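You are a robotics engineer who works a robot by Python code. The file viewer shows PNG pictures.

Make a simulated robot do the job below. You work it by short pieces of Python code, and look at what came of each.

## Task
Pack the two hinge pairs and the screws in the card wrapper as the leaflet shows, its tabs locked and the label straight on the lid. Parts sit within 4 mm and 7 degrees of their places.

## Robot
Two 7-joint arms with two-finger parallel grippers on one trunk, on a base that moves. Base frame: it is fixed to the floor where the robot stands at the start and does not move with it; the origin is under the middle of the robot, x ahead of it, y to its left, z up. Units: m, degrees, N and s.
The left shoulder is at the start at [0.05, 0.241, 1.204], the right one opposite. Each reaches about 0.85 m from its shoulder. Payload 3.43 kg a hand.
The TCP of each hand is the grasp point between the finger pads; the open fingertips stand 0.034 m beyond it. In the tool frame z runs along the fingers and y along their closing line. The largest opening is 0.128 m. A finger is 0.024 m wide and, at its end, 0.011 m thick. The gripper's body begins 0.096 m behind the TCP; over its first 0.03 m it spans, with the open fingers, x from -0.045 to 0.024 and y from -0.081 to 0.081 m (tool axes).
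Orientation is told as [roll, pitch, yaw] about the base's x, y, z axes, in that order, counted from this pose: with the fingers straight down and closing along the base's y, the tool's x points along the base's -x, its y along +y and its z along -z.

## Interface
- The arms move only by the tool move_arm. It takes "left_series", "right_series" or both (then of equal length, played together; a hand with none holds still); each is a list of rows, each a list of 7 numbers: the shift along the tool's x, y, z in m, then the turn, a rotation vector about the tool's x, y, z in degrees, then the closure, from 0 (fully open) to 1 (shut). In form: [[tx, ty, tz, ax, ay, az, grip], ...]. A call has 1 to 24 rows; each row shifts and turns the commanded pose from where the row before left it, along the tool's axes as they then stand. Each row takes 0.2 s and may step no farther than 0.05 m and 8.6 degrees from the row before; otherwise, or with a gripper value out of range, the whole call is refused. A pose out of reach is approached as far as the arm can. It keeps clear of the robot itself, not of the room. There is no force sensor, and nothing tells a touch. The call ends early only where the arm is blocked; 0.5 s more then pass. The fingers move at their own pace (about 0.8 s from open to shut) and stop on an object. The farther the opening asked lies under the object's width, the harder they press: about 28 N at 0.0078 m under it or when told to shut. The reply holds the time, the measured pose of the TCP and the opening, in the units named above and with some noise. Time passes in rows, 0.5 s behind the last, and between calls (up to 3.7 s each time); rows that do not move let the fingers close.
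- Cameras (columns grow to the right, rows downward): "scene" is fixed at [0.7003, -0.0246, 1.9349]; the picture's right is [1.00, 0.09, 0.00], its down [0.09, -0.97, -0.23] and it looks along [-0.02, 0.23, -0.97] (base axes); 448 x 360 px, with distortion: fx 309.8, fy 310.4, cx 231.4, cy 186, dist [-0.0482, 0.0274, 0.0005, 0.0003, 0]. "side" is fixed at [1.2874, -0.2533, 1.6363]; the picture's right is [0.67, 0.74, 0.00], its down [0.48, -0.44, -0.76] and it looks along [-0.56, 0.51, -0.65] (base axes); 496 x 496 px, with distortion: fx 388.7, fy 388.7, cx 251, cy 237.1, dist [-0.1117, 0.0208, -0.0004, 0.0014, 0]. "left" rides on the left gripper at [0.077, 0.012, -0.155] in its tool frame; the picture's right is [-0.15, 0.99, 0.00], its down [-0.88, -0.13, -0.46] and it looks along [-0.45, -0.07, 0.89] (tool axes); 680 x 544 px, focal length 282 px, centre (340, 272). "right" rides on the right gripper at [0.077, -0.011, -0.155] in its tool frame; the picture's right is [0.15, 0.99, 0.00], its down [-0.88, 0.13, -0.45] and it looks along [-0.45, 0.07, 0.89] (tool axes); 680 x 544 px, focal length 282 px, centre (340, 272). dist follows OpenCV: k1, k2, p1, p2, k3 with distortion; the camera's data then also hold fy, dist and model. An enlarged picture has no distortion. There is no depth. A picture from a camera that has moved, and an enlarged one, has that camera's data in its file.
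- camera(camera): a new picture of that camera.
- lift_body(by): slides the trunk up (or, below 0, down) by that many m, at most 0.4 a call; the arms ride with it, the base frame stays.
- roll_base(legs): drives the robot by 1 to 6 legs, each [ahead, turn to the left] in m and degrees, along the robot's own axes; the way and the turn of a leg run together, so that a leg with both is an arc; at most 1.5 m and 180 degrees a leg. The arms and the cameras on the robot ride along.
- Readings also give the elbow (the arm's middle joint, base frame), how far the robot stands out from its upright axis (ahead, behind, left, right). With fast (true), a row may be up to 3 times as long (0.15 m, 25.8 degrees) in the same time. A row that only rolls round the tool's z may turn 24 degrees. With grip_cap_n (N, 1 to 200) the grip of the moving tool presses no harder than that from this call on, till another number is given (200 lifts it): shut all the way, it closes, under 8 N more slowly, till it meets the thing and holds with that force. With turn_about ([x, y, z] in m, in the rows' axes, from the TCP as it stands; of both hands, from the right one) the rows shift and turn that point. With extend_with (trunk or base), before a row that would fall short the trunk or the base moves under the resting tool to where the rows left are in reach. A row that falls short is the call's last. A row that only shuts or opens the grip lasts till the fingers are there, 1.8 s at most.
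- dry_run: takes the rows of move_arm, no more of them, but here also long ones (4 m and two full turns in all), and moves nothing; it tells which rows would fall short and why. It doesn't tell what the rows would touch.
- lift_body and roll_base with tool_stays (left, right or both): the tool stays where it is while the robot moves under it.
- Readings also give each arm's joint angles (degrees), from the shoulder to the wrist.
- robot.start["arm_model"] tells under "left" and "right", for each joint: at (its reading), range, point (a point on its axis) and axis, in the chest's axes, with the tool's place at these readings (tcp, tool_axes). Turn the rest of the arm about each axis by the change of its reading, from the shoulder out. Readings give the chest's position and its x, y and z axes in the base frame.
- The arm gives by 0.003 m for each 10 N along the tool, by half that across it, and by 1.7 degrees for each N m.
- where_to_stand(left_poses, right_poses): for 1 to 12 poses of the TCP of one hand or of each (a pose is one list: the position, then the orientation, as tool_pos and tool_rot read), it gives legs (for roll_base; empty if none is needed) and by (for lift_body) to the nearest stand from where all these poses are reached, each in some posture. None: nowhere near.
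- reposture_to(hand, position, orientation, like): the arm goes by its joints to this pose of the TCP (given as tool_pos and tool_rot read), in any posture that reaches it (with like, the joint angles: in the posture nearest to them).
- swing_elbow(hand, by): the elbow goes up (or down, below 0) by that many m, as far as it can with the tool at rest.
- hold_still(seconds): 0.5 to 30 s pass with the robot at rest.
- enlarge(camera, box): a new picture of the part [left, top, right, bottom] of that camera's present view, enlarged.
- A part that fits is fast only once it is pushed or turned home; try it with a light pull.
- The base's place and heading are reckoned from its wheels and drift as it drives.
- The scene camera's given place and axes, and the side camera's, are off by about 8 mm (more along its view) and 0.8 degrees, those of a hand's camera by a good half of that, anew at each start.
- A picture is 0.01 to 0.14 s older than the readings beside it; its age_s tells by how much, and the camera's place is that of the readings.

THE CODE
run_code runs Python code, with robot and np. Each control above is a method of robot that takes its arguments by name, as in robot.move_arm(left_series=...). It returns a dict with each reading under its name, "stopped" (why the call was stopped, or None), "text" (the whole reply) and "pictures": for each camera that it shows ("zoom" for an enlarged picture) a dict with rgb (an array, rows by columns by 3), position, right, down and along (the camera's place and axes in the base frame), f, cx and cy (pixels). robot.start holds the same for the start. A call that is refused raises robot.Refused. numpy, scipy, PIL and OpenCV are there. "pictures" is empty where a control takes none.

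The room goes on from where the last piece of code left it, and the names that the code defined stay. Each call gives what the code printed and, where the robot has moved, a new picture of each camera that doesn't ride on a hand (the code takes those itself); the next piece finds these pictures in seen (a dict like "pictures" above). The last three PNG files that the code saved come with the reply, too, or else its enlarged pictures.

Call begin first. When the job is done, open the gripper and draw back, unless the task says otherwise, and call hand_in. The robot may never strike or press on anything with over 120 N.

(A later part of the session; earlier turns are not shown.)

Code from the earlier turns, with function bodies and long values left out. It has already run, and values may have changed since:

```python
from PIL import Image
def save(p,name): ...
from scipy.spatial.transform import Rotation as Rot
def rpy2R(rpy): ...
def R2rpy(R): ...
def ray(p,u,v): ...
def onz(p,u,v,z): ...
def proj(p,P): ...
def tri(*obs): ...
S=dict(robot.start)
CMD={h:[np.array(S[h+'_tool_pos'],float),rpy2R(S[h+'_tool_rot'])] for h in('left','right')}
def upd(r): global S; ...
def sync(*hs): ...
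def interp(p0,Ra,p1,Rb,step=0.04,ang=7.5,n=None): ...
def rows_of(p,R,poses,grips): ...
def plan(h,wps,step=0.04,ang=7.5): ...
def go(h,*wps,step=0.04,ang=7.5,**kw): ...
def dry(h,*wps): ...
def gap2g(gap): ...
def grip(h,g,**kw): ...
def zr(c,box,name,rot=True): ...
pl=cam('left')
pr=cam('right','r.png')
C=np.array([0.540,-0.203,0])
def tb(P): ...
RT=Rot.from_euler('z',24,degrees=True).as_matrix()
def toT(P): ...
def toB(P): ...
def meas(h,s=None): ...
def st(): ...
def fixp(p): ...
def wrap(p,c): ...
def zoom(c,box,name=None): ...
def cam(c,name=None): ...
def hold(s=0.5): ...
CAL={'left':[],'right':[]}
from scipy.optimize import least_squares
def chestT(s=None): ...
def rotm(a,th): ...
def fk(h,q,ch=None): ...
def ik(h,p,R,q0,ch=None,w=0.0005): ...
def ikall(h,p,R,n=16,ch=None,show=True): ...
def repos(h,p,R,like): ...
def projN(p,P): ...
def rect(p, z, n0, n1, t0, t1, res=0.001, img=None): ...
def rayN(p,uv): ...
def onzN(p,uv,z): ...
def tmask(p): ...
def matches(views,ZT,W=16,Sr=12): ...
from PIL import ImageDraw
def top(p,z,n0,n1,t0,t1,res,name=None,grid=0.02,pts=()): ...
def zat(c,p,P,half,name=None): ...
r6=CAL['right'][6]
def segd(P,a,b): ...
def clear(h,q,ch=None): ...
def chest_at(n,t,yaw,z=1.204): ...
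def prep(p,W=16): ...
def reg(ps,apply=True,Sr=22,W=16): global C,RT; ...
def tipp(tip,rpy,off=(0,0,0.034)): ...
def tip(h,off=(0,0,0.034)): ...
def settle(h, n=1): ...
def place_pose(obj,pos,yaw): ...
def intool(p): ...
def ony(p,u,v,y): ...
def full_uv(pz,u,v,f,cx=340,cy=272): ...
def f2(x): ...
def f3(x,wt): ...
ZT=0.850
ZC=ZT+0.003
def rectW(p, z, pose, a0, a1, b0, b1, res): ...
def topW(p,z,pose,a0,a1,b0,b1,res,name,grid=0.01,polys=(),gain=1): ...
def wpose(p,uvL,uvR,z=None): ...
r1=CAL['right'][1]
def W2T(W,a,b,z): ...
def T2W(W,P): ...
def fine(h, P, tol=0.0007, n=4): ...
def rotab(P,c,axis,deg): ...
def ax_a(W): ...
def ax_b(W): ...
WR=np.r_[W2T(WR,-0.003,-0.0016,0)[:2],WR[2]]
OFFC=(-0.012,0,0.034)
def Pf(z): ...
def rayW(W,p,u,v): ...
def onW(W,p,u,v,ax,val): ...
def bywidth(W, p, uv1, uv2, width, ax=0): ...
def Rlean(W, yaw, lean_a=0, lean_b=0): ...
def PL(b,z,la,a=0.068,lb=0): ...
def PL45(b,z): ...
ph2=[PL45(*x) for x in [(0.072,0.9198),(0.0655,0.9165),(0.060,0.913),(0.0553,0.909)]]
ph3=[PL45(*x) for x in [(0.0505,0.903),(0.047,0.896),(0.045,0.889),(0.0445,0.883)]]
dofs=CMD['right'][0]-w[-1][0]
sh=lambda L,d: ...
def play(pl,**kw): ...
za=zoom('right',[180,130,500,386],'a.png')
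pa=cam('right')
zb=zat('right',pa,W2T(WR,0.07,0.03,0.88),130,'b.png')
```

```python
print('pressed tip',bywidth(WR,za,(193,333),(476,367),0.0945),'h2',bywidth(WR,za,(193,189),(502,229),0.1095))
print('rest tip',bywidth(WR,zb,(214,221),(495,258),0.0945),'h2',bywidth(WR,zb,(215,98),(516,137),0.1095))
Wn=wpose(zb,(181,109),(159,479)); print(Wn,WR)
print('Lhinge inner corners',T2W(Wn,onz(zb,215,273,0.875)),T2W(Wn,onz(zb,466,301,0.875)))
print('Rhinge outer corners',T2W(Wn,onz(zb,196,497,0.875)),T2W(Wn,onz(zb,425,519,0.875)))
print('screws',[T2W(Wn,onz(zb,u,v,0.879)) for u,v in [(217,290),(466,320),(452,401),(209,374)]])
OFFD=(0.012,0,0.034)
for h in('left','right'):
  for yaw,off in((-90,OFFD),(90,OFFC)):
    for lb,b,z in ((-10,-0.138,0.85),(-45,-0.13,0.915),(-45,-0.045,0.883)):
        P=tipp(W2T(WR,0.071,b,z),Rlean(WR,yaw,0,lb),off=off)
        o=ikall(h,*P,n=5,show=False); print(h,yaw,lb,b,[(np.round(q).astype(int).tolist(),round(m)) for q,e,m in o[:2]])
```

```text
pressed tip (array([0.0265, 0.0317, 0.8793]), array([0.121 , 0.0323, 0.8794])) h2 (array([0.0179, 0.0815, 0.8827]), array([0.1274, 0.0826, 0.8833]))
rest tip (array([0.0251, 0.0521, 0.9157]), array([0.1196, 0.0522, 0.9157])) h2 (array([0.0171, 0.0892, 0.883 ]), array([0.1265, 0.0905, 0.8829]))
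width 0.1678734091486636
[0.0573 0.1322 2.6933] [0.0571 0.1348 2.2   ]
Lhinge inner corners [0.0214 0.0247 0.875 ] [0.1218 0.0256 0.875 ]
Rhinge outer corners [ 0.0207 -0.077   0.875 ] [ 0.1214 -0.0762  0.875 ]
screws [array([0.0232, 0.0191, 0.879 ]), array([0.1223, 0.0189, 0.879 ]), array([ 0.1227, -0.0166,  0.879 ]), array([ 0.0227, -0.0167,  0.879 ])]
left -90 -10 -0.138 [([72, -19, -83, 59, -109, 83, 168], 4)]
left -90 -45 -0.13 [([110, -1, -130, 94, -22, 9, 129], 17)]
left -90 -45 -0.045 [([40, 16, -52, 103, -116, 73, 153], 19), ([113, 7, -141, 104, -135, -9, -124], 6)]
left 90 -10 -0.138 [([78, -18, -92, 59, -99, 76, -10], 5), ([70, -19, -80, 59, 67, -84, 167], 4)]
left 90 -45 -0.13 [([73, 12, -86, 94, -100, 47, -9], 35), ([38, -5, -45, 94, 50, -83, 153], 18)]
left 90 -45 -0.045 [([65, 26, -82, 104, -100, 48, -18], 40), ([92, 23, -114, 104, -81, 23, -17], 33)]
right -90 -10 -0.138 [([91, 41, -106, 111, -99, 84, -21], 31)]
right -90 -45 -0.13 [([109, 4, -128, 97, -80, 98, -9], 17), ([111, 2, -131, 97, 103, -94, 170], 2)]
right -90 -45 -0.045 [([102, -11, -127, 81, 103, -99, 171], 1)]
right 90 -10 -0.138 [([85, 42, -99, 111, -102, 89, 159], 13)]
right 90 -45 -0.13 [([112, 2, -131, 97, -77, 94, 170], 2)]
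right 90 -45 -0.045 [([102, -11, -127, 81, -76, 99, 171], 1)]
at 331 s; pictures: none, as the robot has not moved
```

```python
go('right',([0.10,0.05,1.02],[0,0,-60]),([0.0,-0.23,1.02],[0,0,-30]))
q=np.array(S['left_joint angles']); q2=q+[0,0,0,0,-180,0,-180]; q2[5]=-q[5]; print(q2)
go('left',([0.03,0.58,1.08],[0,0,0]))
q,e,m=ik('left',np.array([0.03,0.58,1.08]),[0,0,30],q2); print(q,e,m)
try:
    repos('left',[0.03,0.58,1.08],[0,0,30],q)
except robot.Refused as ex: print(ex)
st()
```

```text
[ 110.8   88.6  -97.   127.   -81.2  100.6 -141.4]
[ 123.7417   86.0976 -100.6331  123.8424  -74.8364  107.6584 -110.7046] 0.00013524247098757218 7.341569152840037
left [0.0309 0.5788 1.0809] [ 0.1  0.  30.3] gap 0.1279 err mm [ 0.9 -1.2  0.9] deg [0.1 0.1 0.3] J [  76   86  -54  125  -78  109 -110] elb [-0.2   0.75  1.22]
right [-0.0001 -0.2299  1.0195] [ -0.1  -0.1 -30.2] gap 0.1279 err mm [-0.1  0.1 -0.5] deg [-0.1 -0.  -0.2] J [  92  102  -83  129  -84   98 -121] elb [-0.27 -0.35  1.21]
t 341.5 chest [-0.2816  0.1951  1.2132] stopped None
at 342 s; pictures: scene, side
```

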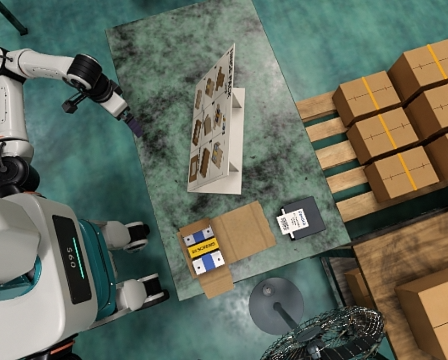

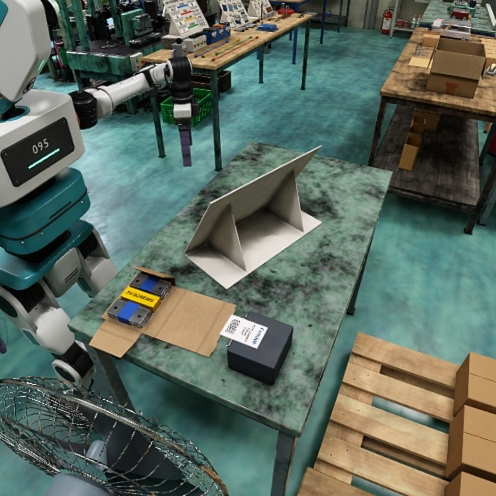

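```python
w=[([0.06,0.36,1.02],[0,5,70]),([0.12,0.10,0.99],[0,10,92])]
P0=tipp(W2T(WR,0.0712,-0.140,0.85),Rlean(WR,90,0,-12),off=OFFC); c1=W2T(WR,0.07,-0.0835,0.852)
r=dry('left',*w,(P0[0]+[0,0,0.04],P0[1]),P0,rotab(P0,c1,ax_a(WR),-25),rotab(P0,c1,ax_a(WR),-48))
go('left',*w); hold(0.5); st()
pa=cam('left','a.png'); za=zat('left',pa,[0.131,0.08,ZT],170)
topW(za,ZC,WR,-0.01,0.17,-0.18,0.06,0.0003,'b.png',gain=1.2)
```

```text
every row is in reach
left [0.122  0.0985 0.9901] [ 0.1 10.2 92. ] gap 0.1279 err mm [ 2.  -1.5  0.1] deg [-0.2  0.1 -0. ] J [ 81   2 -77  89 -99  92  -3] elb [0.07 0.43 1.16]
right [-0.0001 -0.2298  1.0192] [  0.   -0.1 -30.2] gap 0.1279 err mm [-0.1  0.2 -0.8] deg [-0.1 -0.1 -0.2] J [  93  102  -82  129  -84   99 -121] elb [-0.27 -0.35  1.21]
t 345.1 chest [-0.2821  0.195   1.2063] stopped None
at 345 s; pictures: scene, side, a.png, b.png
```

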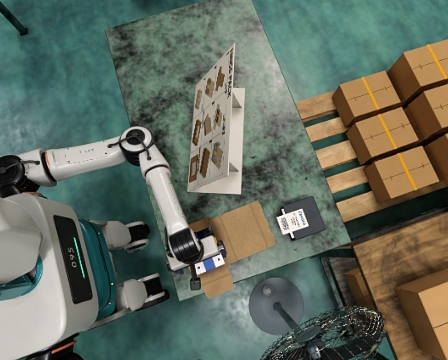

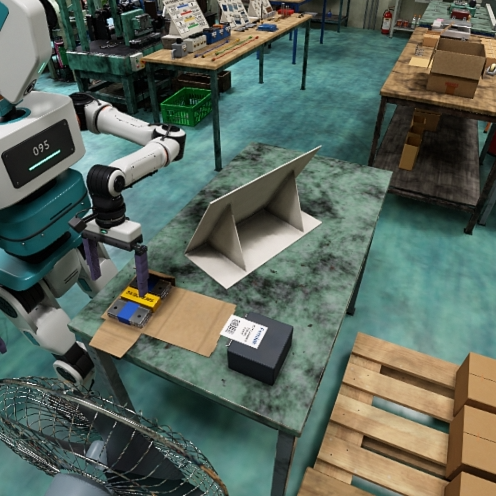

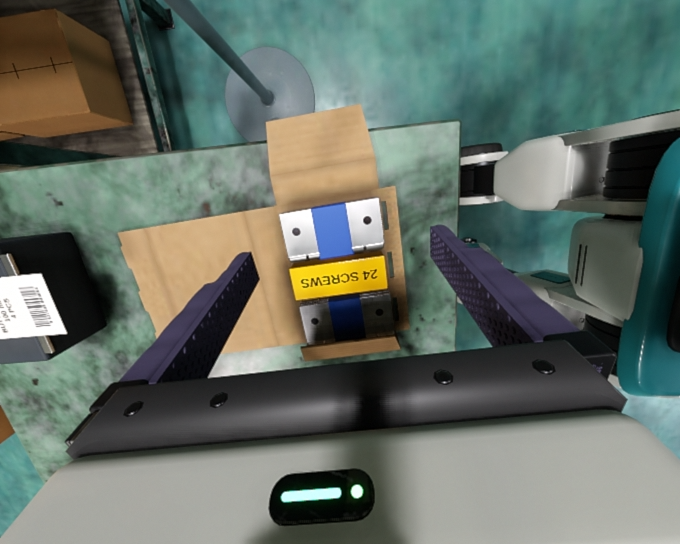

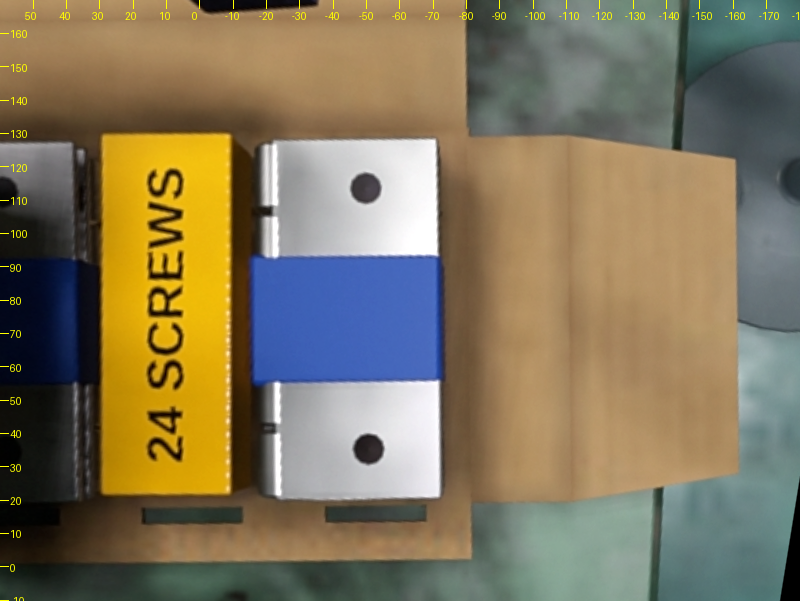

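```python
WL3=np.r_[W2T(WR,0.0017,0.0023,0)[:2],WR[2]+0.45]
def Pf(z): return tipp(W2T(WL3,0.0712,-0.136,z),Rlean(WL3,90,0,-12),off=OFFC)
go('left',(*Pf(0.94),gap2g(0.116))); go('left',Pf(0.88),step=0.02)
print(fine('left',Pf(0.856),n=3))
for i in range(8):
    go('left',(CMD['left'][0]+[0,0,-0.0015],None)); hold(0.5)
    print(tip('left',OFFC)[2],(meas('left')[0]-CMD['left'][0])[2])
    if tip('left',OFFC)[2]<0.8503 : break
    if i>=5: break
go('left',(CMD['left'][0]+[0,0,-0.0005],None))
grip('left',gap2g(0.092),grip_cap_n=8); hold(1.0); st(); print(T2W(WL3,tip('left',OFFC)))
zoom('left',[220,170,460,362],'a.png'); zoom('side',[70,270,170,370],'b.png')
```

```text
[ 0.1 -0.3  0.6]
0.8549248953708906 0.001363340369807231
0.8534248953708905 0.00136334036980712
0.8513248953708905 0.0007633403698070751
0.8507245411992668 0.001663340369806976
0.8505241364301558 0.002963340369806944
0.850531962036808 0.00446334036980689
left [ 0.1354 -0.0009  0.8862] [ 0.  12.1 93.1] gap 0.102 err mm [-0.   0.2  4.9] deg [-0.1  0.2  0.1] J [  74  -16  -86   62 -106   78  -10] elb [0.05 0.34 1.12]
right [-0.0009 -0.229   1.0209] [ -0.1  -0.1 -30.2] gap 0.1279 err mm [-0.9  1.   0.9] deg [-0.1 -0.  -0.2] J [  93  102  -82  129  -84   99 -121] elb [-0.27 -0.35  1.21]
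t 360.4 chest [-0.2823  0.1957  1.2069] stopped None
[ 0.0702 -0.1369  0.8504]
at 360 s; pictures: scene, side, a.png, b.png
```

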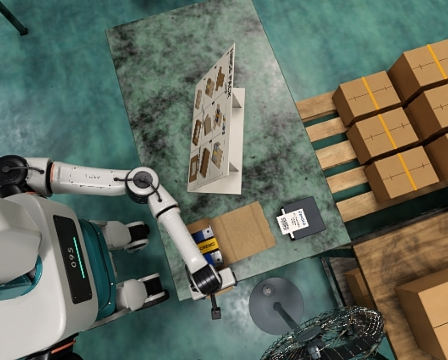

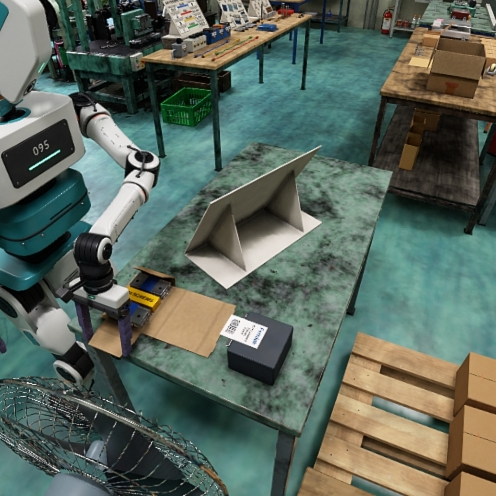

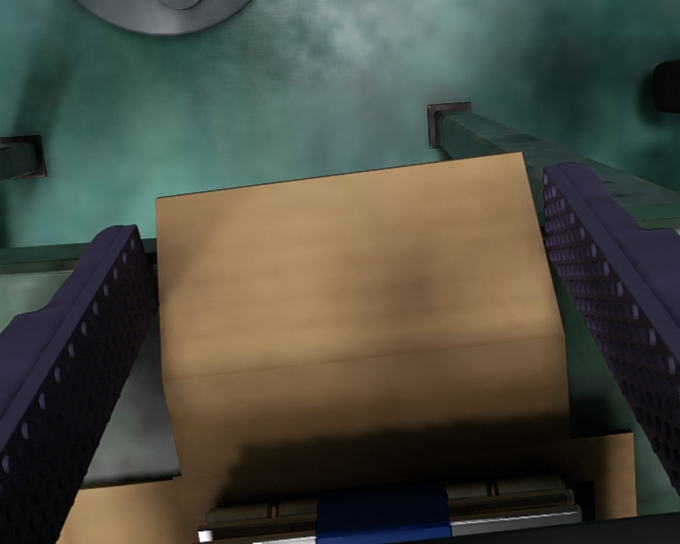

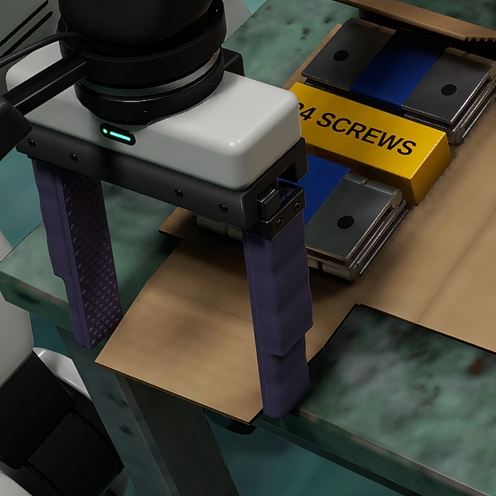

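```python
c1=W2T(WL3,0.07,-0.0835,0.852); Pst=(CMD['left'][0]+[0,0,0.0045],CMD['left'][1].copy())
go('left',Pst,*[rotab(Pst,c1,ax_a(WL3),-d) for d in (4,8,12,16,20,25,30,35,40,45)]); hold(0.5); st()
zoom('left',[220,170,460,362],'a.png')
grip('left',gap2g(0.122)); hold(0.5)
go('left',([0.13,0.06,0.99],[0,20,92]),step=0.02); hold(0.5)
pa=cam('left'); za=zat('left',pa,[0.131,0.04,ZT+0.02],120,'b.png')
zoom('side',[70,250,190,370],'c.png')
```

```text
left [0.1333 0.0392 0.9181] [ 0.1 57.2 93.1] gap 0.1014 err mm [-0.3 -0.6  1. ] deg [-0.2 -0.1  0. ] J [  54   18  -75   95 -103   41  -25] elb [0.01 0.52 1.03]
right [-0.0002 -0.23    1.0201] [  0.   -0.1 -30.2] gap 0.1279 err mm [-0.2  0.   0.1] deg [-0.1 -0.1 -0.2] J [  93  102  -82  129  -84   99 -121] elb [-0.27 -0.35  1.21]
t 363.5 chest [-0.2818  0.1958  1.206 ] stopped None
at 367 s; pictures: scene, side, a.png, b.png, c.png
```

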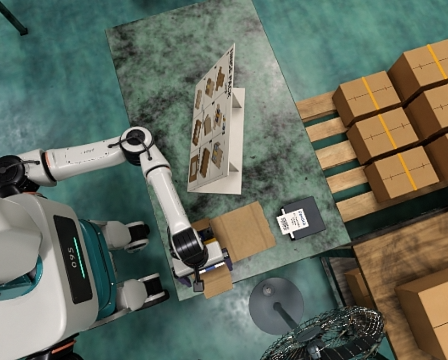

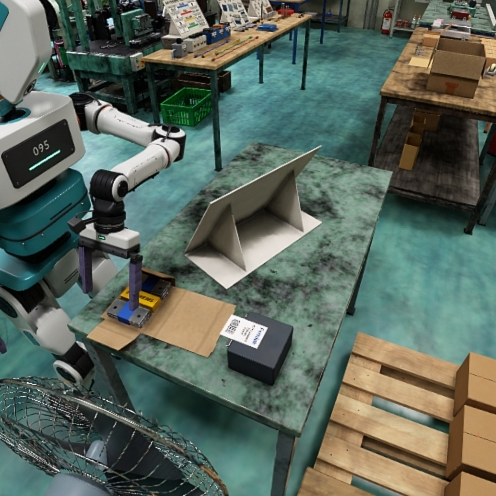

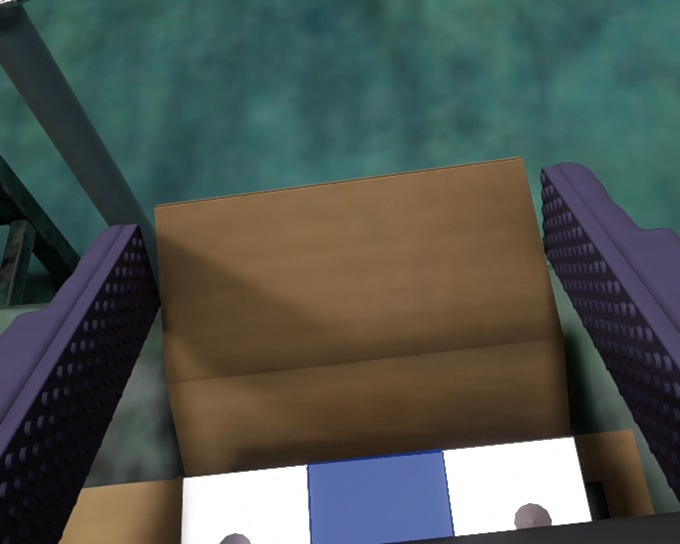

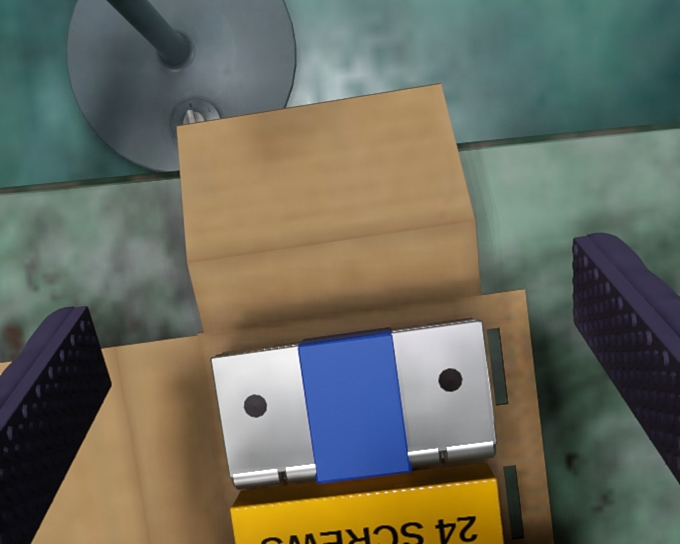

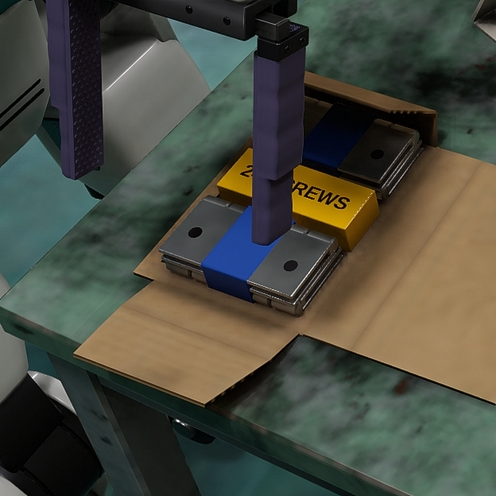

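```python
print('tip',bywidth(WL3,za,(441,84),(177,127),0.0945),'corner',T2W(WL3,onz(za,526,290,ZC)),T2W(WL3,onz(za,201,335,ZC)))
def PR(b,z,lb=0,a=0.071): return tipp(W2T(WL3,a,-b,z),Rlean(WL3,90,0,-lb),off=OFFC)
for lb in (0,5):
    r=dry('left',PR(0.169,0.93,lb),PR(0.169,0.857,lb),PR(0.13,0.905,0),PR(0.08,0.90,0))
```

```text
tip (array([ 0.0239, -0.1601,  0.8738]), array([ 0.1184, -0.1604,  0.8738])) corner [-0.0002 -0.0836  0.853 ] [ 0.1272 -0.0846  0.853 ]
left hand would fall short: row 1, 2, 3, 4 (row 1: the arm would meet the robot's body; short by 0.045 m and 9.0 degrees; another posture of the arm reaches the last pose; with extend_with the robot looks for a place from which the rows are in reach)
left hand would fall short: row 1, 2, 3, 4 (row 1: the arm would meet the robot's body; short by 0.034 m and 5.0 degrees; another posture of the arm reaches the last pose; with extend_with the robot looks for a place from which the rows are in reach)
at 367 s; pictures: scene, side
```

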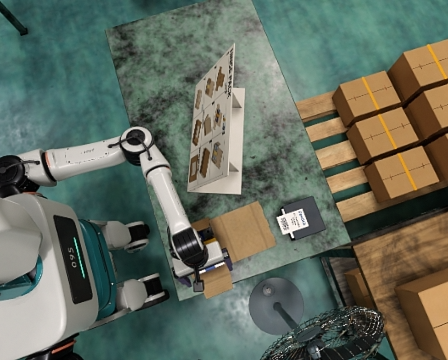

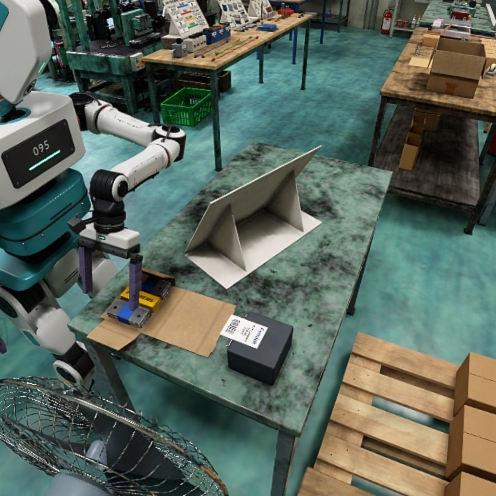

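```python
go('left',([0.10,0.25,1.02],[0,5,92]),([0.04,0.50,1.03],[0,0,60]))
WR=Wn.copy()
def PRr(b,z,lb=0,a=0.071): return tipp(W2T(WR,a,-b,z),Rlean(WR,-90,0,lb),off=OFFD)
grip('right',1.0,grip_cap_n=20)
go('right',([0.06,-0.10,1.0],[0,0,-70]),PRr(0.172,0.93,5)); go('right',PRr(0.170,0.862,5),step=0.02); print(fine('right',PRr(0.168,0.858,5),n=2)); st()
dofs=CMD['right'][0]-PRr(0.168,0.858,5)[0]
za=zoom('right',[160,0,520,288],'a.png'); zoom('side',[60,260,180,380],'b.png')
```

```text
[-0.5 -0.8 -0.1]
left [0.0399 0.5013 1.0311] [ 0.   0.  59.8] gap 0.1221 err mm [-0.1  1.3  1.1] deg [-0.  -0.  -0.2] J [ 83  75 -68 131 -82 102 -64] elb [-0.14  0.73  1.2 ]
right [ 0.1363 -0.0479  0.8907] [  0.1   4.8 -87.5] gap 0.0 err mm [0.4 0.2 0.5] deg [-0.3 -0.3 -0.4] J [ 79  58 -91 112 -97  78 -38] elb [-0.05 -0.3   1.17]
t 381.6 chest [-0.2818  0.1958  1.2063] stopped None
at 382 s; pictures: scene, side, a.png, b.png
```

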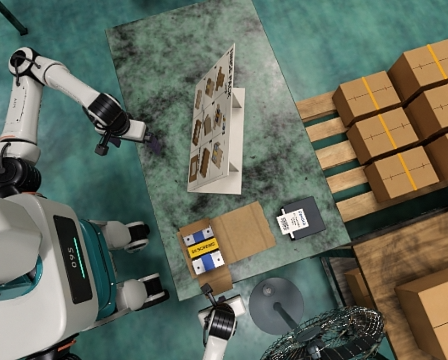

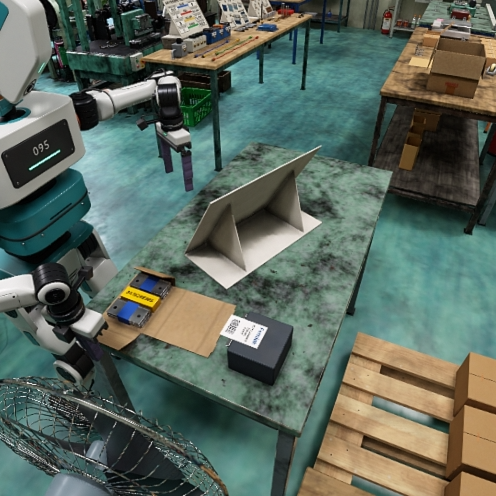

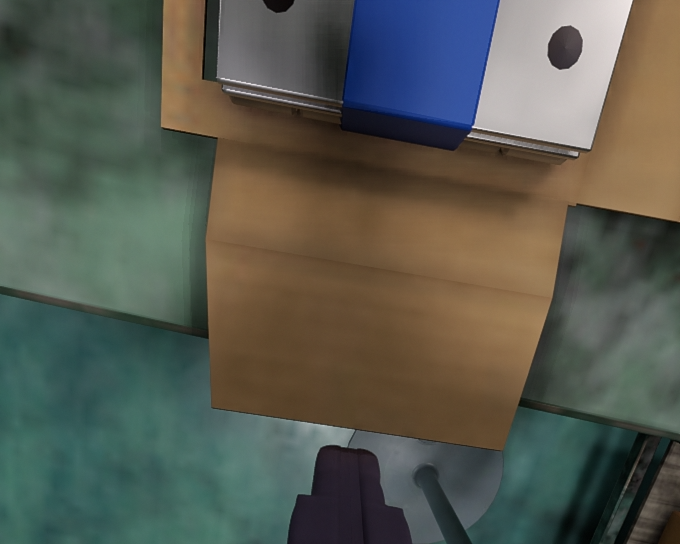

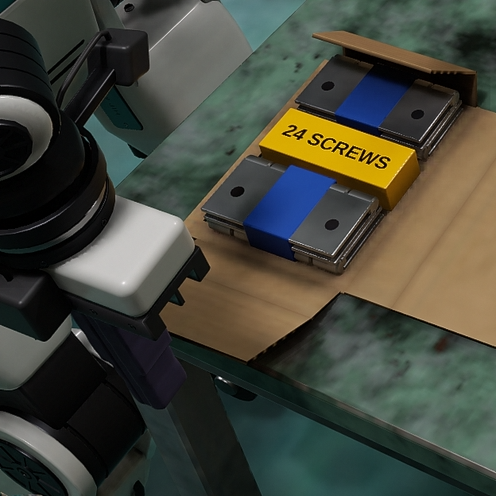

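```python
T_=bywidth(WR,za,(212,408),(504,451),0.0945); print('tip',T_,'corner',T2W(WR,onz(za,162,127,ZC)),T2W(WR,onz(za,574,205,ZC)))
db=-T_[0][1]-0.1603; print(db)
arc=[PRr(0.0835+db+0.0790*np.cos(np.radians(d)),0.852+0.080*np.sin(np.radians(d))-0.015,max(0,5-(d-15)*0.08)) for d in (15,20,26,33,40,48,56,64,72,80,88)]
go('right',*sh(arc,dofs)); hold(0.5); print(T2W(WR,tip('right',OFFD)),(meas('right')[0]-CMD['right'][0])*1000)
go('right',*sh([PRr(0.080+db,0.917),PRr(0.074+db,0.9165)],dofs)); hold(0.5); print(T2W(WR,tip('right',OFFD)),(meas('right')[0]-CMD['right'][0])*1000)
za=zoom('right',[160,60,520,348],'a.png'); zoom('side',[60,250,190,380],'b.png')
```

```text
tip (array([ 0.0248, -0.1575,  0.8774]), array([ 0.1193, -0.1581,  0.8775])) corner [ 0.0006 -0.0808  0.853 ] [ 0.1293 -0.0828  0.853 ]
-0.002786839790054535
[ 0.07   -0.0839  0.9176] [-0.2048  0.4249  1.2491]
[ 0.0708 -0.0719  0.916 ] [0.6064 0.1945 0.1004]
at 386 s; pictures: scene, side, a.png, b.png
```

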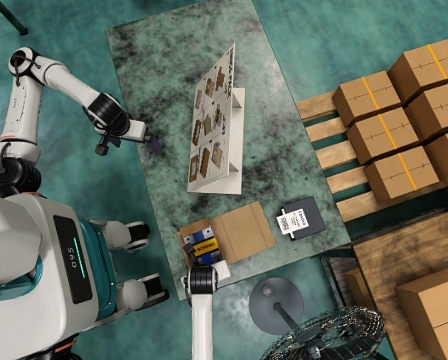

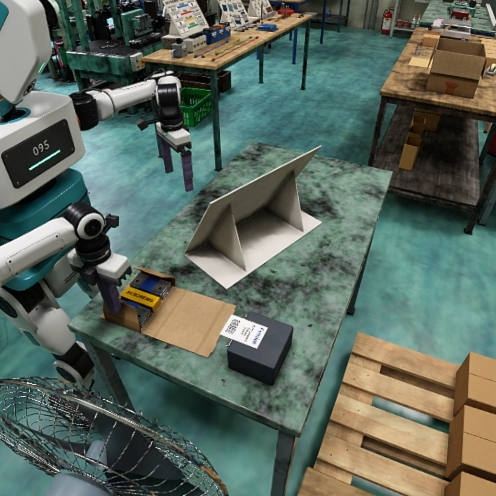

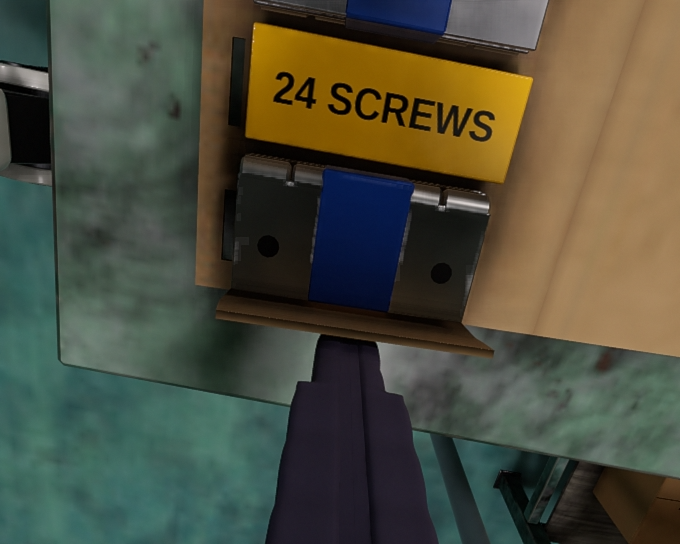

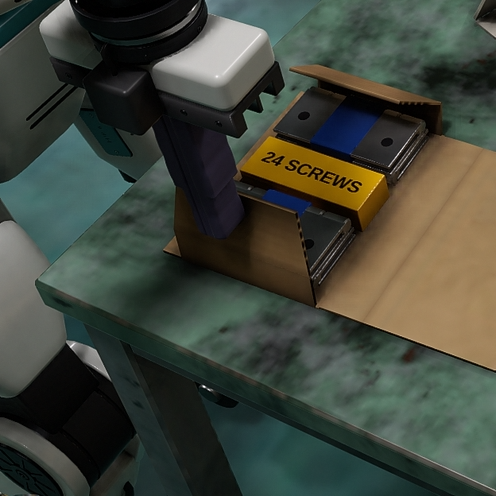

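```python
go('right',*sh([PRr(0.10,0.916),PRr(0.14,0.92),PRr(0.16,0.97)],dofs),step=0.02); go('right',([0.0,-0.23,1.02],[0,0,-30]))
go('left',([0.10,0.25,1.02],[0,5,92]),([0.125,0.08,1.0],[0,20,92])); hold(0.5)
pa=cam('left'); za=zat('left',pa,[0.131,0.09,ZT+0.03],130,'a.png'); zoom('side',[60,250,190,380],'b.png')
topW(za,ZC,WL3,-0.01,0.17,-0.15,0.09,0.0003,'c.png',gain=1.2)
```

```text
at 394 s; pictures: scene, side, a.png, b.png, c.png
```

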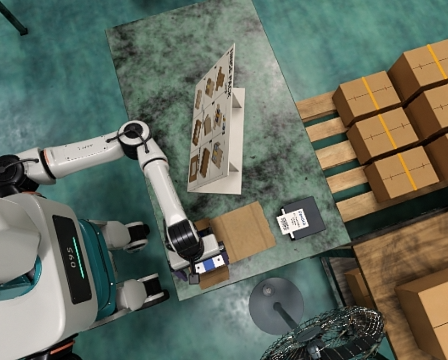

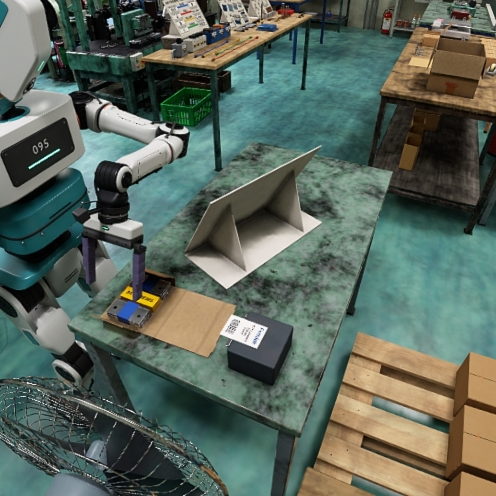

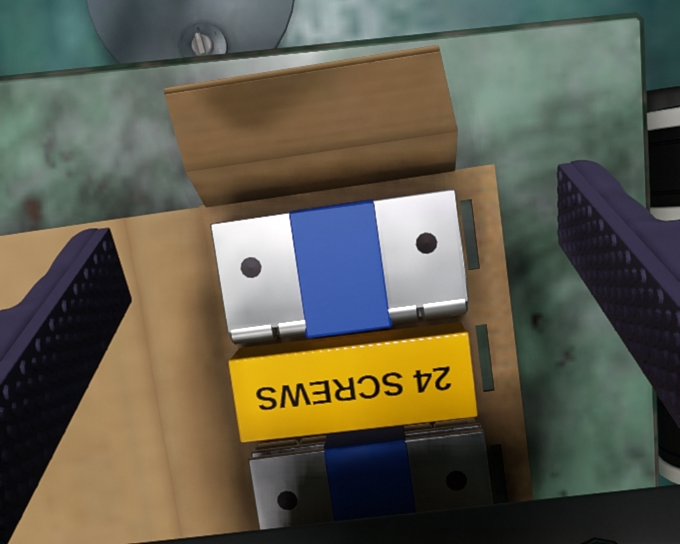

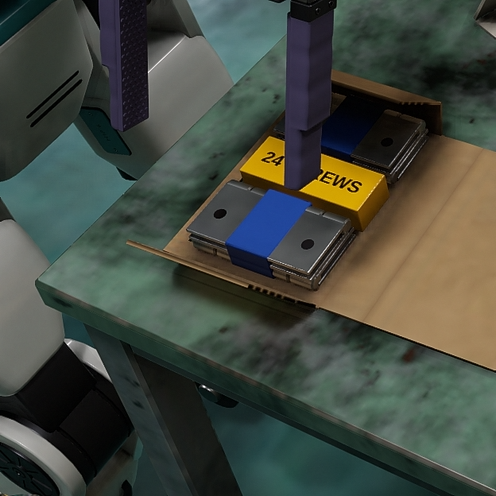

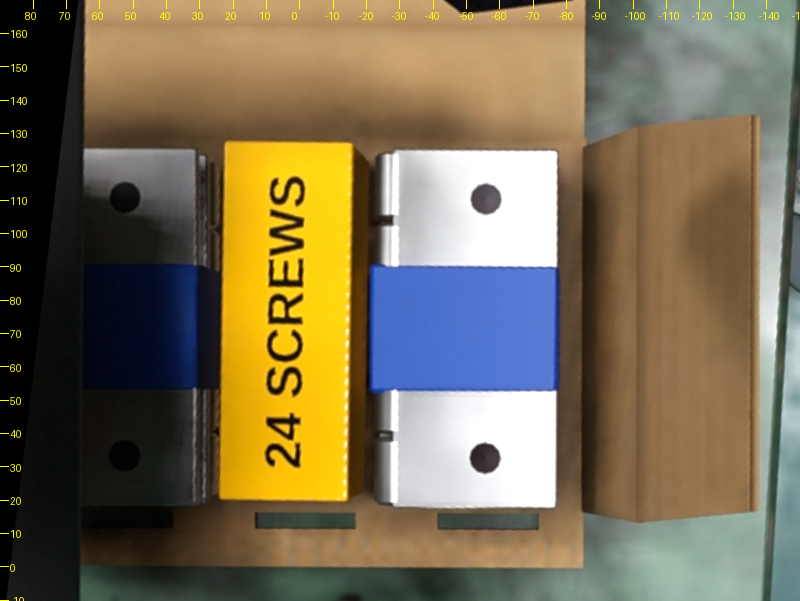

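```python
WL3=np.r_[W2T(WL3,0,-0.001,0)[:2],WL3[2]]
print('tip',bywidth(WL3,za,(439,47),(165,88),0.0945))
grip('left',1.0,grip_cap_n=20)
PR45=lambda b,z: PR(b,z,45)
w=[PR(0.12,0.96,30),PR45(0.135,0.945),PR45(0.133,0.918)]
ph1=[PR45(*x) for x in [(0.1285,0.915),(0.121,0.9185),(0.113,0.921),(0.103,0.923),(0.0925,0.9235),(0.085,0.923),(0.079,0.922)]]
ph2=[PR45(*x) for x in [(0.072,0.9198),(0.0660,0.9165),(0.061,0.913),(0.0565,0.909)]]
ph3=[PR45(*x) for x in [(0.052,0.903),(0.049,0.896),(0.0475,0.889),(0.048,0.883)]]
r=dry('left',*w,*ph1,*ph2,*ph3)
if 'every row' in r['text']:
    go('left',*w); print(fine('left',w[-1],n=2)); dofs=CMD['left'][0]-w[-1][0]
    go('left',*sh(ph1,dofs)); hold(0.5); print(T2W(WL3,tip('left',OFFC)),(meas('left')[0]-CMD['left'][0])*1000)
    za=zoom('left',[180,130,500,386],'a.png'); zoom('side',[60,250,190,380],'b.png')
```

```text
tip (array([ 0.024 , -0.1243,  0.9174]), array([ 0.1185, -0.1253,  0.9176]))
every row is in reach
[-2.2  0.4 -0.8]
[ 0.0686 -0.0792  0.9209] [-0.0774 -0.2726 -0.53  ]
at 404 s; pictures: scene, side, a.png, b.png
```

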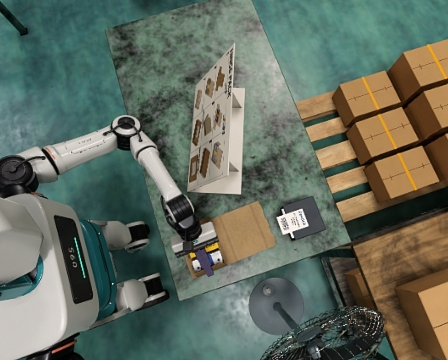

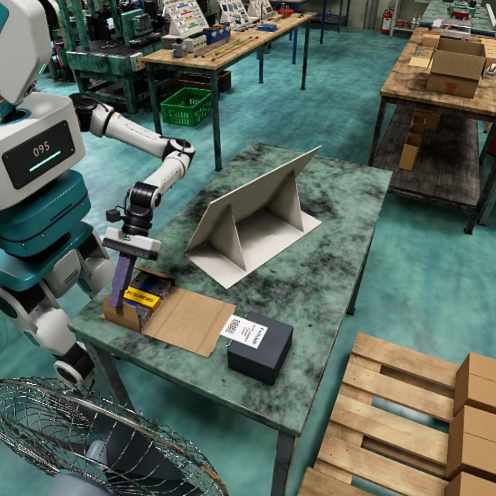

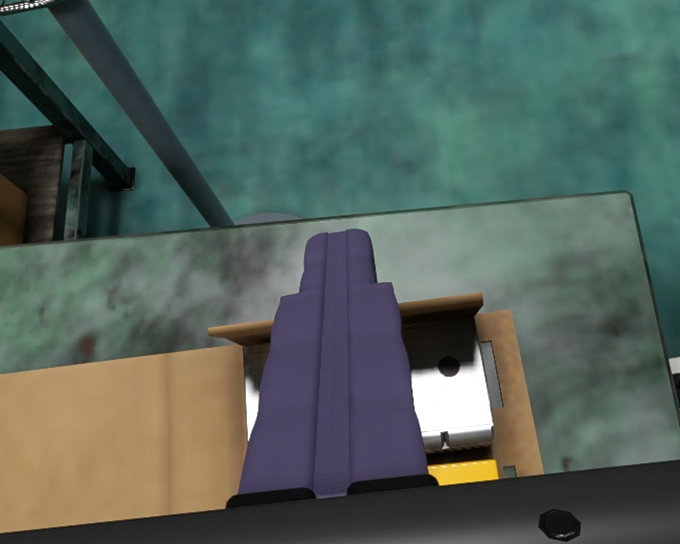

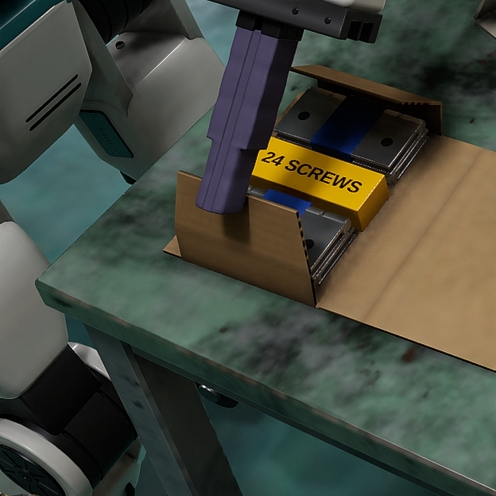

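```python
print('tip',bywidth(WL3,za,(482,292),(208,327),0.0945),'hole',T2W(WL3,onz(za,449,367,0.875)),'corner',T2W(WL3,onz(za,512,309,ZC)))
dofs=dofs+[0.002,0,0.001]
go('left',*sh(ph2,dofs)); hold(0.5); print(T2W(WL3,tip('left',OFFC)),(meas('left')[0]-CMD['left'][0])*1000)
za=zoom('left',[180,130,500,386],'a.png')
go('left',*sh(ph3,dofs)); hold(0.5); print(T2W(WL3,tip('left',OFFC)),(meas('left')[0]-CMD['left'][0])*1000)
zb=zoom('left',[180,130,500,386],'b.png'); zoom('side',[60,250,190,380],'c.png')
```

```text
tip (array([ 0.0238, -0.069 ,  0.926 ]), array([ 0.1182, -0.0696,  0.9262])) hole [ 0.0339 -0.055   0.875 ] corner [-0.0006 -0.0822  0.853 ]
[ 0.0708 -0.0561  0.9102] [0.0574 0.4588 0.77  ]
[ 0.0714 -0.049   0.8826] [ 0.7141 -0.9433 -0.83  ]
at 407 s; pictures: scene, side, a.png, b.png, c.png
```

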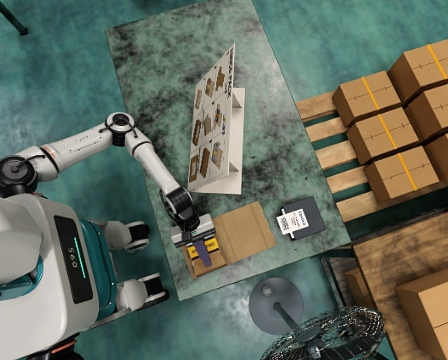

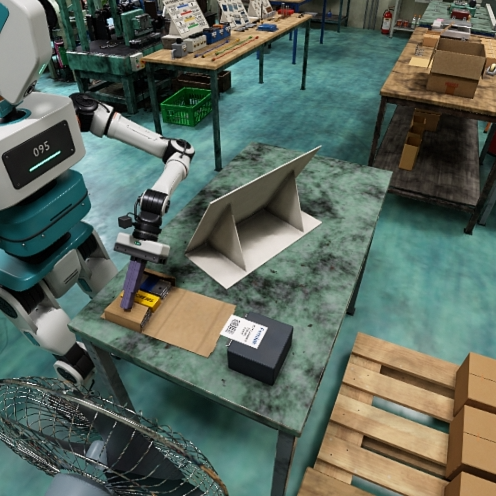

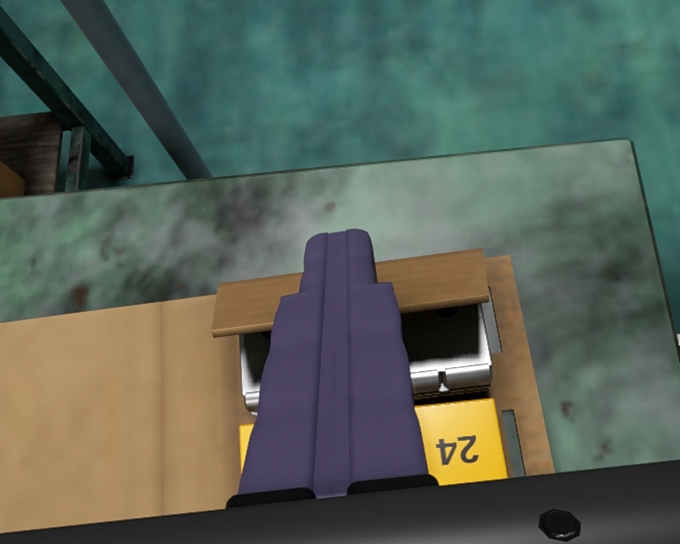

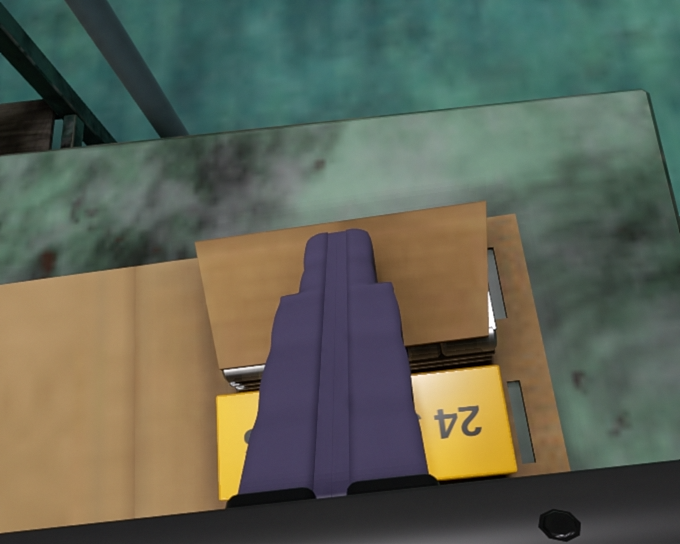

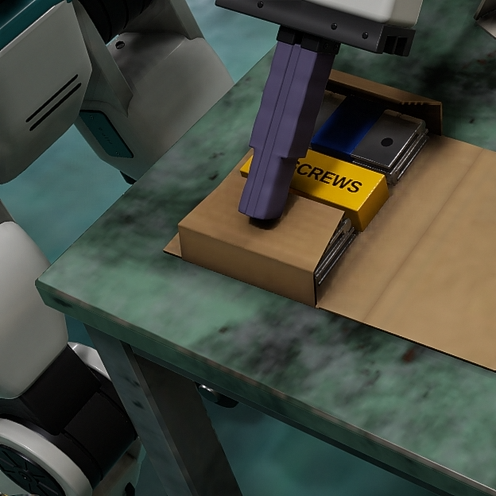

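```python
print('tip',bywidth(WL3,zb,(488,334),(221,369),0.0945),'h2',bywidth(WL3,zb,(486,201),(195,242),0.1095),'corner',T2W(WL3,onz(zb,516,213,ZC)))
go('left',*sh([PR45(0.049,0.8805),PR45(0.052,0.880),PR45(0.055,0.880)],dofs)); hold(1.0); print(T2W(WL3,tip('left',OFFC)),(meas('left')[0]-CMD['left'][0])*1000)
za=zoom('left',[180,130,500,386],'a.png')
go('left',PR45(0.057,0.90),PR45(0.06,0.93),PR(0.03,0.96,15),step=0.015); grip('left',0); hold(0.5)
pa=cam('left'); zb=zat('left',pa,W2T(WL3,0.07,0.0,0.88),130,'b.png'); zoom('side',[60,250,190,380],'c.png'); print(T2W(WL3,zb['position']))
```

```text
tip (array([ 0.0232, -0.0279,  0.879 ]), array([ 0.1177, -0.0277,  0.879 ])) h2 (array([ 0.0153, -0.0768,  0.8817]), array([ 0.1248, -0.0772,  0.8818])) corner [-0.0017 -0.0835  0.853 ]
[ 0.0699 -0.0546  0.8806] [-0.8867  0.3863  0.17  ]
[ 0.0595 -0.0702  1.1684]
at 413 s; pictures: scene, side, a.png, b.png, c.png
```

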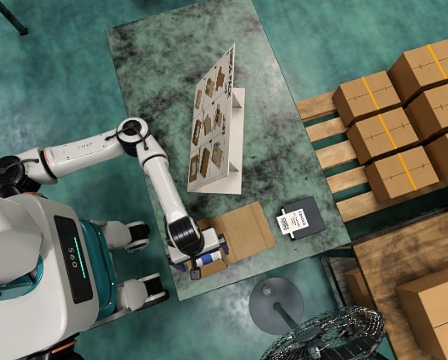

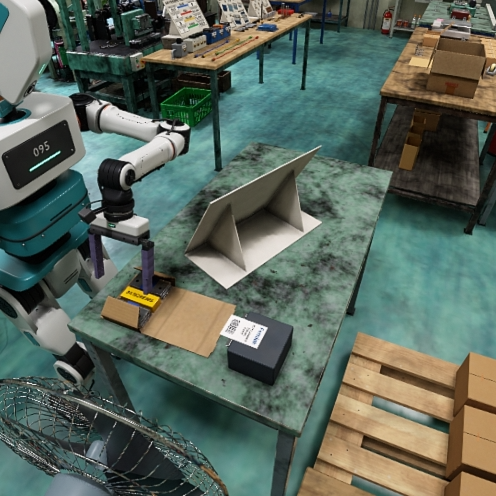

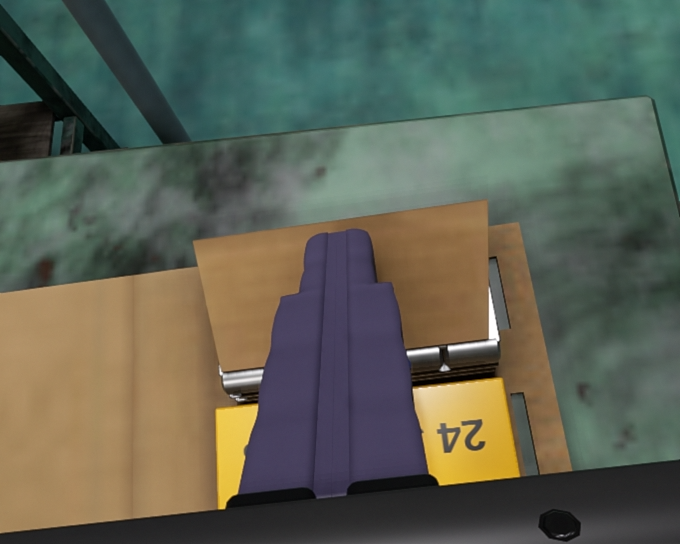

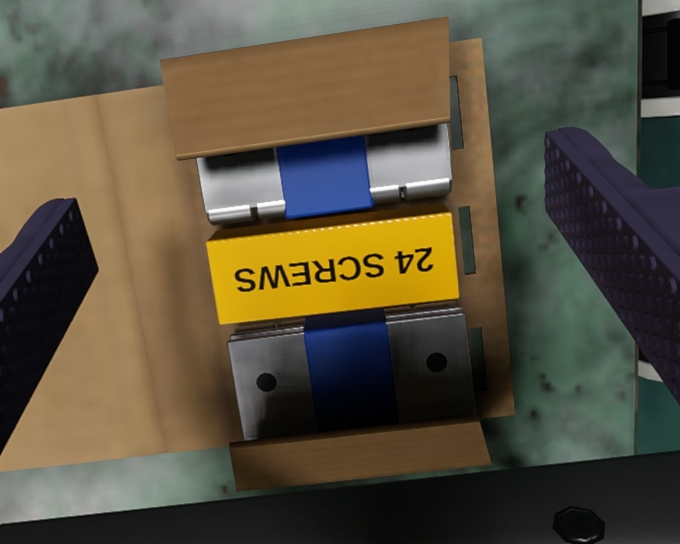

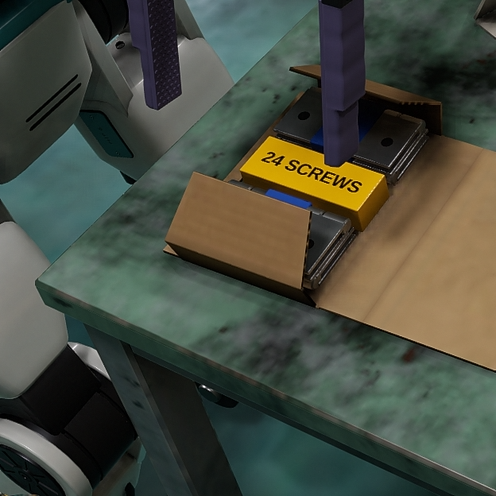

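```python
WL4=wpose(zb,(515,415),(483,38)); print(WL4,WL3)
print('R tip',bywidth(WL4,zb,(450,118),(176,156),0.0945),'h2',bywidth(WL4,zb,(449,17),(160,60),0.1095))
print('L tip',bywidth(WL4,zb,(480,421),(229,444),0.0945))
print('Lhinge inner',T2W(WL4,onz(zb,467,315,0.875)),T2W(WL4,onz(zb,229,341,0.875)),'holes',T2W(WL4,onz(zb,436,362,0.875)),T2W(WL4,onz(zb,266,382,0.875)))
print('Rhinge band inner',T2W(WL4,onz(zb,373,207,0.875)),T2W(WL4,onz(zb,286,219,0.875)))
print('screws',np.mean([T2W(WL4,onz(zb,u,v,0.879)) for u,v in [(452,212),(459,298),(219,324),(206,240)]],0))
WRr=np.array([0.0601,0.1362,2.06])
topW(CAL['right'][1],ZC,WRr,0.10,0.33,-0.1,0.1,0.00028,'a.png')
```

```text
width 0.16649562108984847
[0.0597 0.1353 2.1498] [0.0587 0.1362 2.65  ]
R tip (array([ 0.0247, -0.0561,  0.9148]), array([ 0.1192, -0.0557,  0.9148])) h2 (array([ 0.0172, -0.0911,  0.8825]), array([ 0.1267, -0.0907,  0.8825]))
L tip (array([0.0241, 0.0555, 0.9126]), array([0.1185, 0.0544, 0.912 ]))
Lhinge inner [0.0201 0.0264 0.875 ] [0.1197 0.0257 0.875 ] holes [0.0347 0.0452 0.875 ] [0.1069 0.0457 0.875 ]
Rhinge band inner [ 0.0531 -0.0231  0.875 ] [ 0.0885 -0.0228  0.875 ]
screws [ 0.0722 -0.0007  0.879 ]
at 413 s; pictures: a.png
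```

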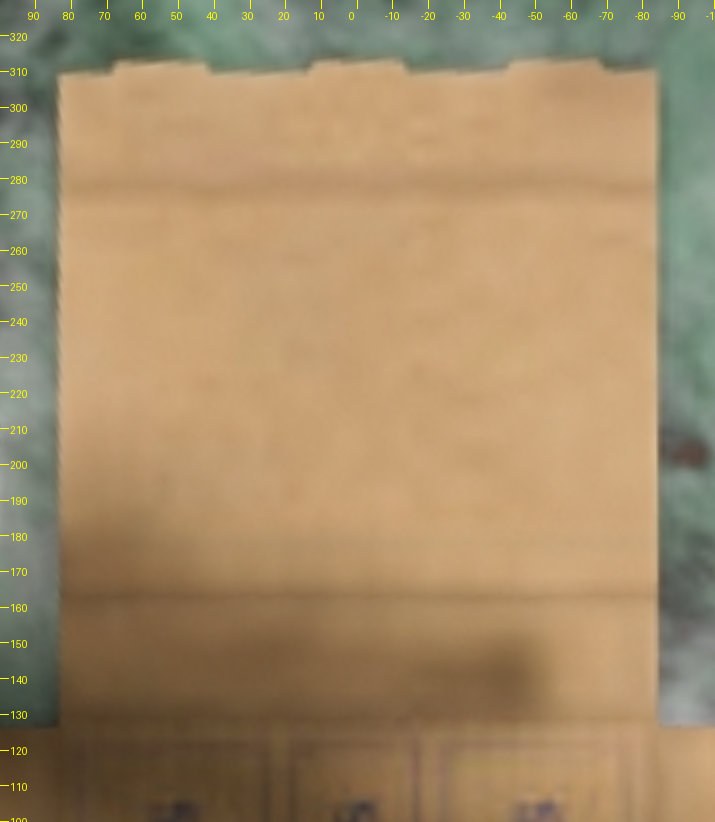

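```python
go('left',([0.10,0.27,1.03],[0,5,92]),([0.03,0.56,1.04],[0,0,60]))
def overlay(p,curves,name):
    I=Image.fromarray(p['rgb']); d=ImageDraw.Draw(I)
    for c in curves:
        uv=projN(p,np.array(c)); d.line([tuple(x) for x in uv],fill=(255,0,0))
    I.save(name)
def wrap0(p,c):
    global C,RT
    Cs,RTs=C,RT; C=np.array([0.540,-0.203,0]); RT=Rot.from_euler('z',24,degrees=True).as_matrix(); q=wrap(p,c); C,RT=Cs,RTs; return q
prT=wrap0(pr,'right'); plT=wrap0(pl,'left')
obs=[(prT,[(286,285),(296,243),(330,222),(365,238),(390,290),(385,345),(300,345)]),(plT,[(2,308),(20,250),(70,222+15),(110,236),(165,262),(186,305),(160,372),(100,395),(30,372)]),(r6,[(0,38),(60,105),(100,180),(118,250),(105,310)]),(r1,[(0,183),(45,225),(80,290),(87,320)])]
def circ(x,n=90):
    th=np.linspace(0,2*np.pi,n); a=np.array([np.cos(x[4]),np.sin(x[4]),0]); return x[:3]+x[3]*(np.cos(th)[:,None]*a+np.sin(th)[:,None]*np.array([0,0,1.]))
def ff(x):
    c=circ(x,600); return np.array([np.min(np.linalg.norm(projN(p,c)-uv,axis=1)) for p,L_ in obs for uv in L_])
sf=least_squares(ff,[0.352,-0.24,0.99,0.2,0.0],loss='soft_l1',f_scale=3,diff_step=1e-3); print(sf.x,np.round(sf.fun)); FAN=circ(sf.x)
print(FAN[FAN[:,0].argmin()],FAN[FAN[:,1].argmax()])
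overlay(prT,[FAN],'a.png'); overlay(r6,[FAN],'b.png')
```

```text
[ 0.3809 -0.2594  0.9753  0.2127  0.1075] [ 2.  2.  1.  2.  4.  2.  1.  8. 10.  2.  0.  4.  6.  2.  3.  4.  2.  2.  6.  0.  1.  5.  1.  3.  0.]
[ 0.1695 -0.2822  0.9828] [ 0.5924 -0.2366  0.9753]
at 416 s; pictures: scene, side, a.png, b.png
```

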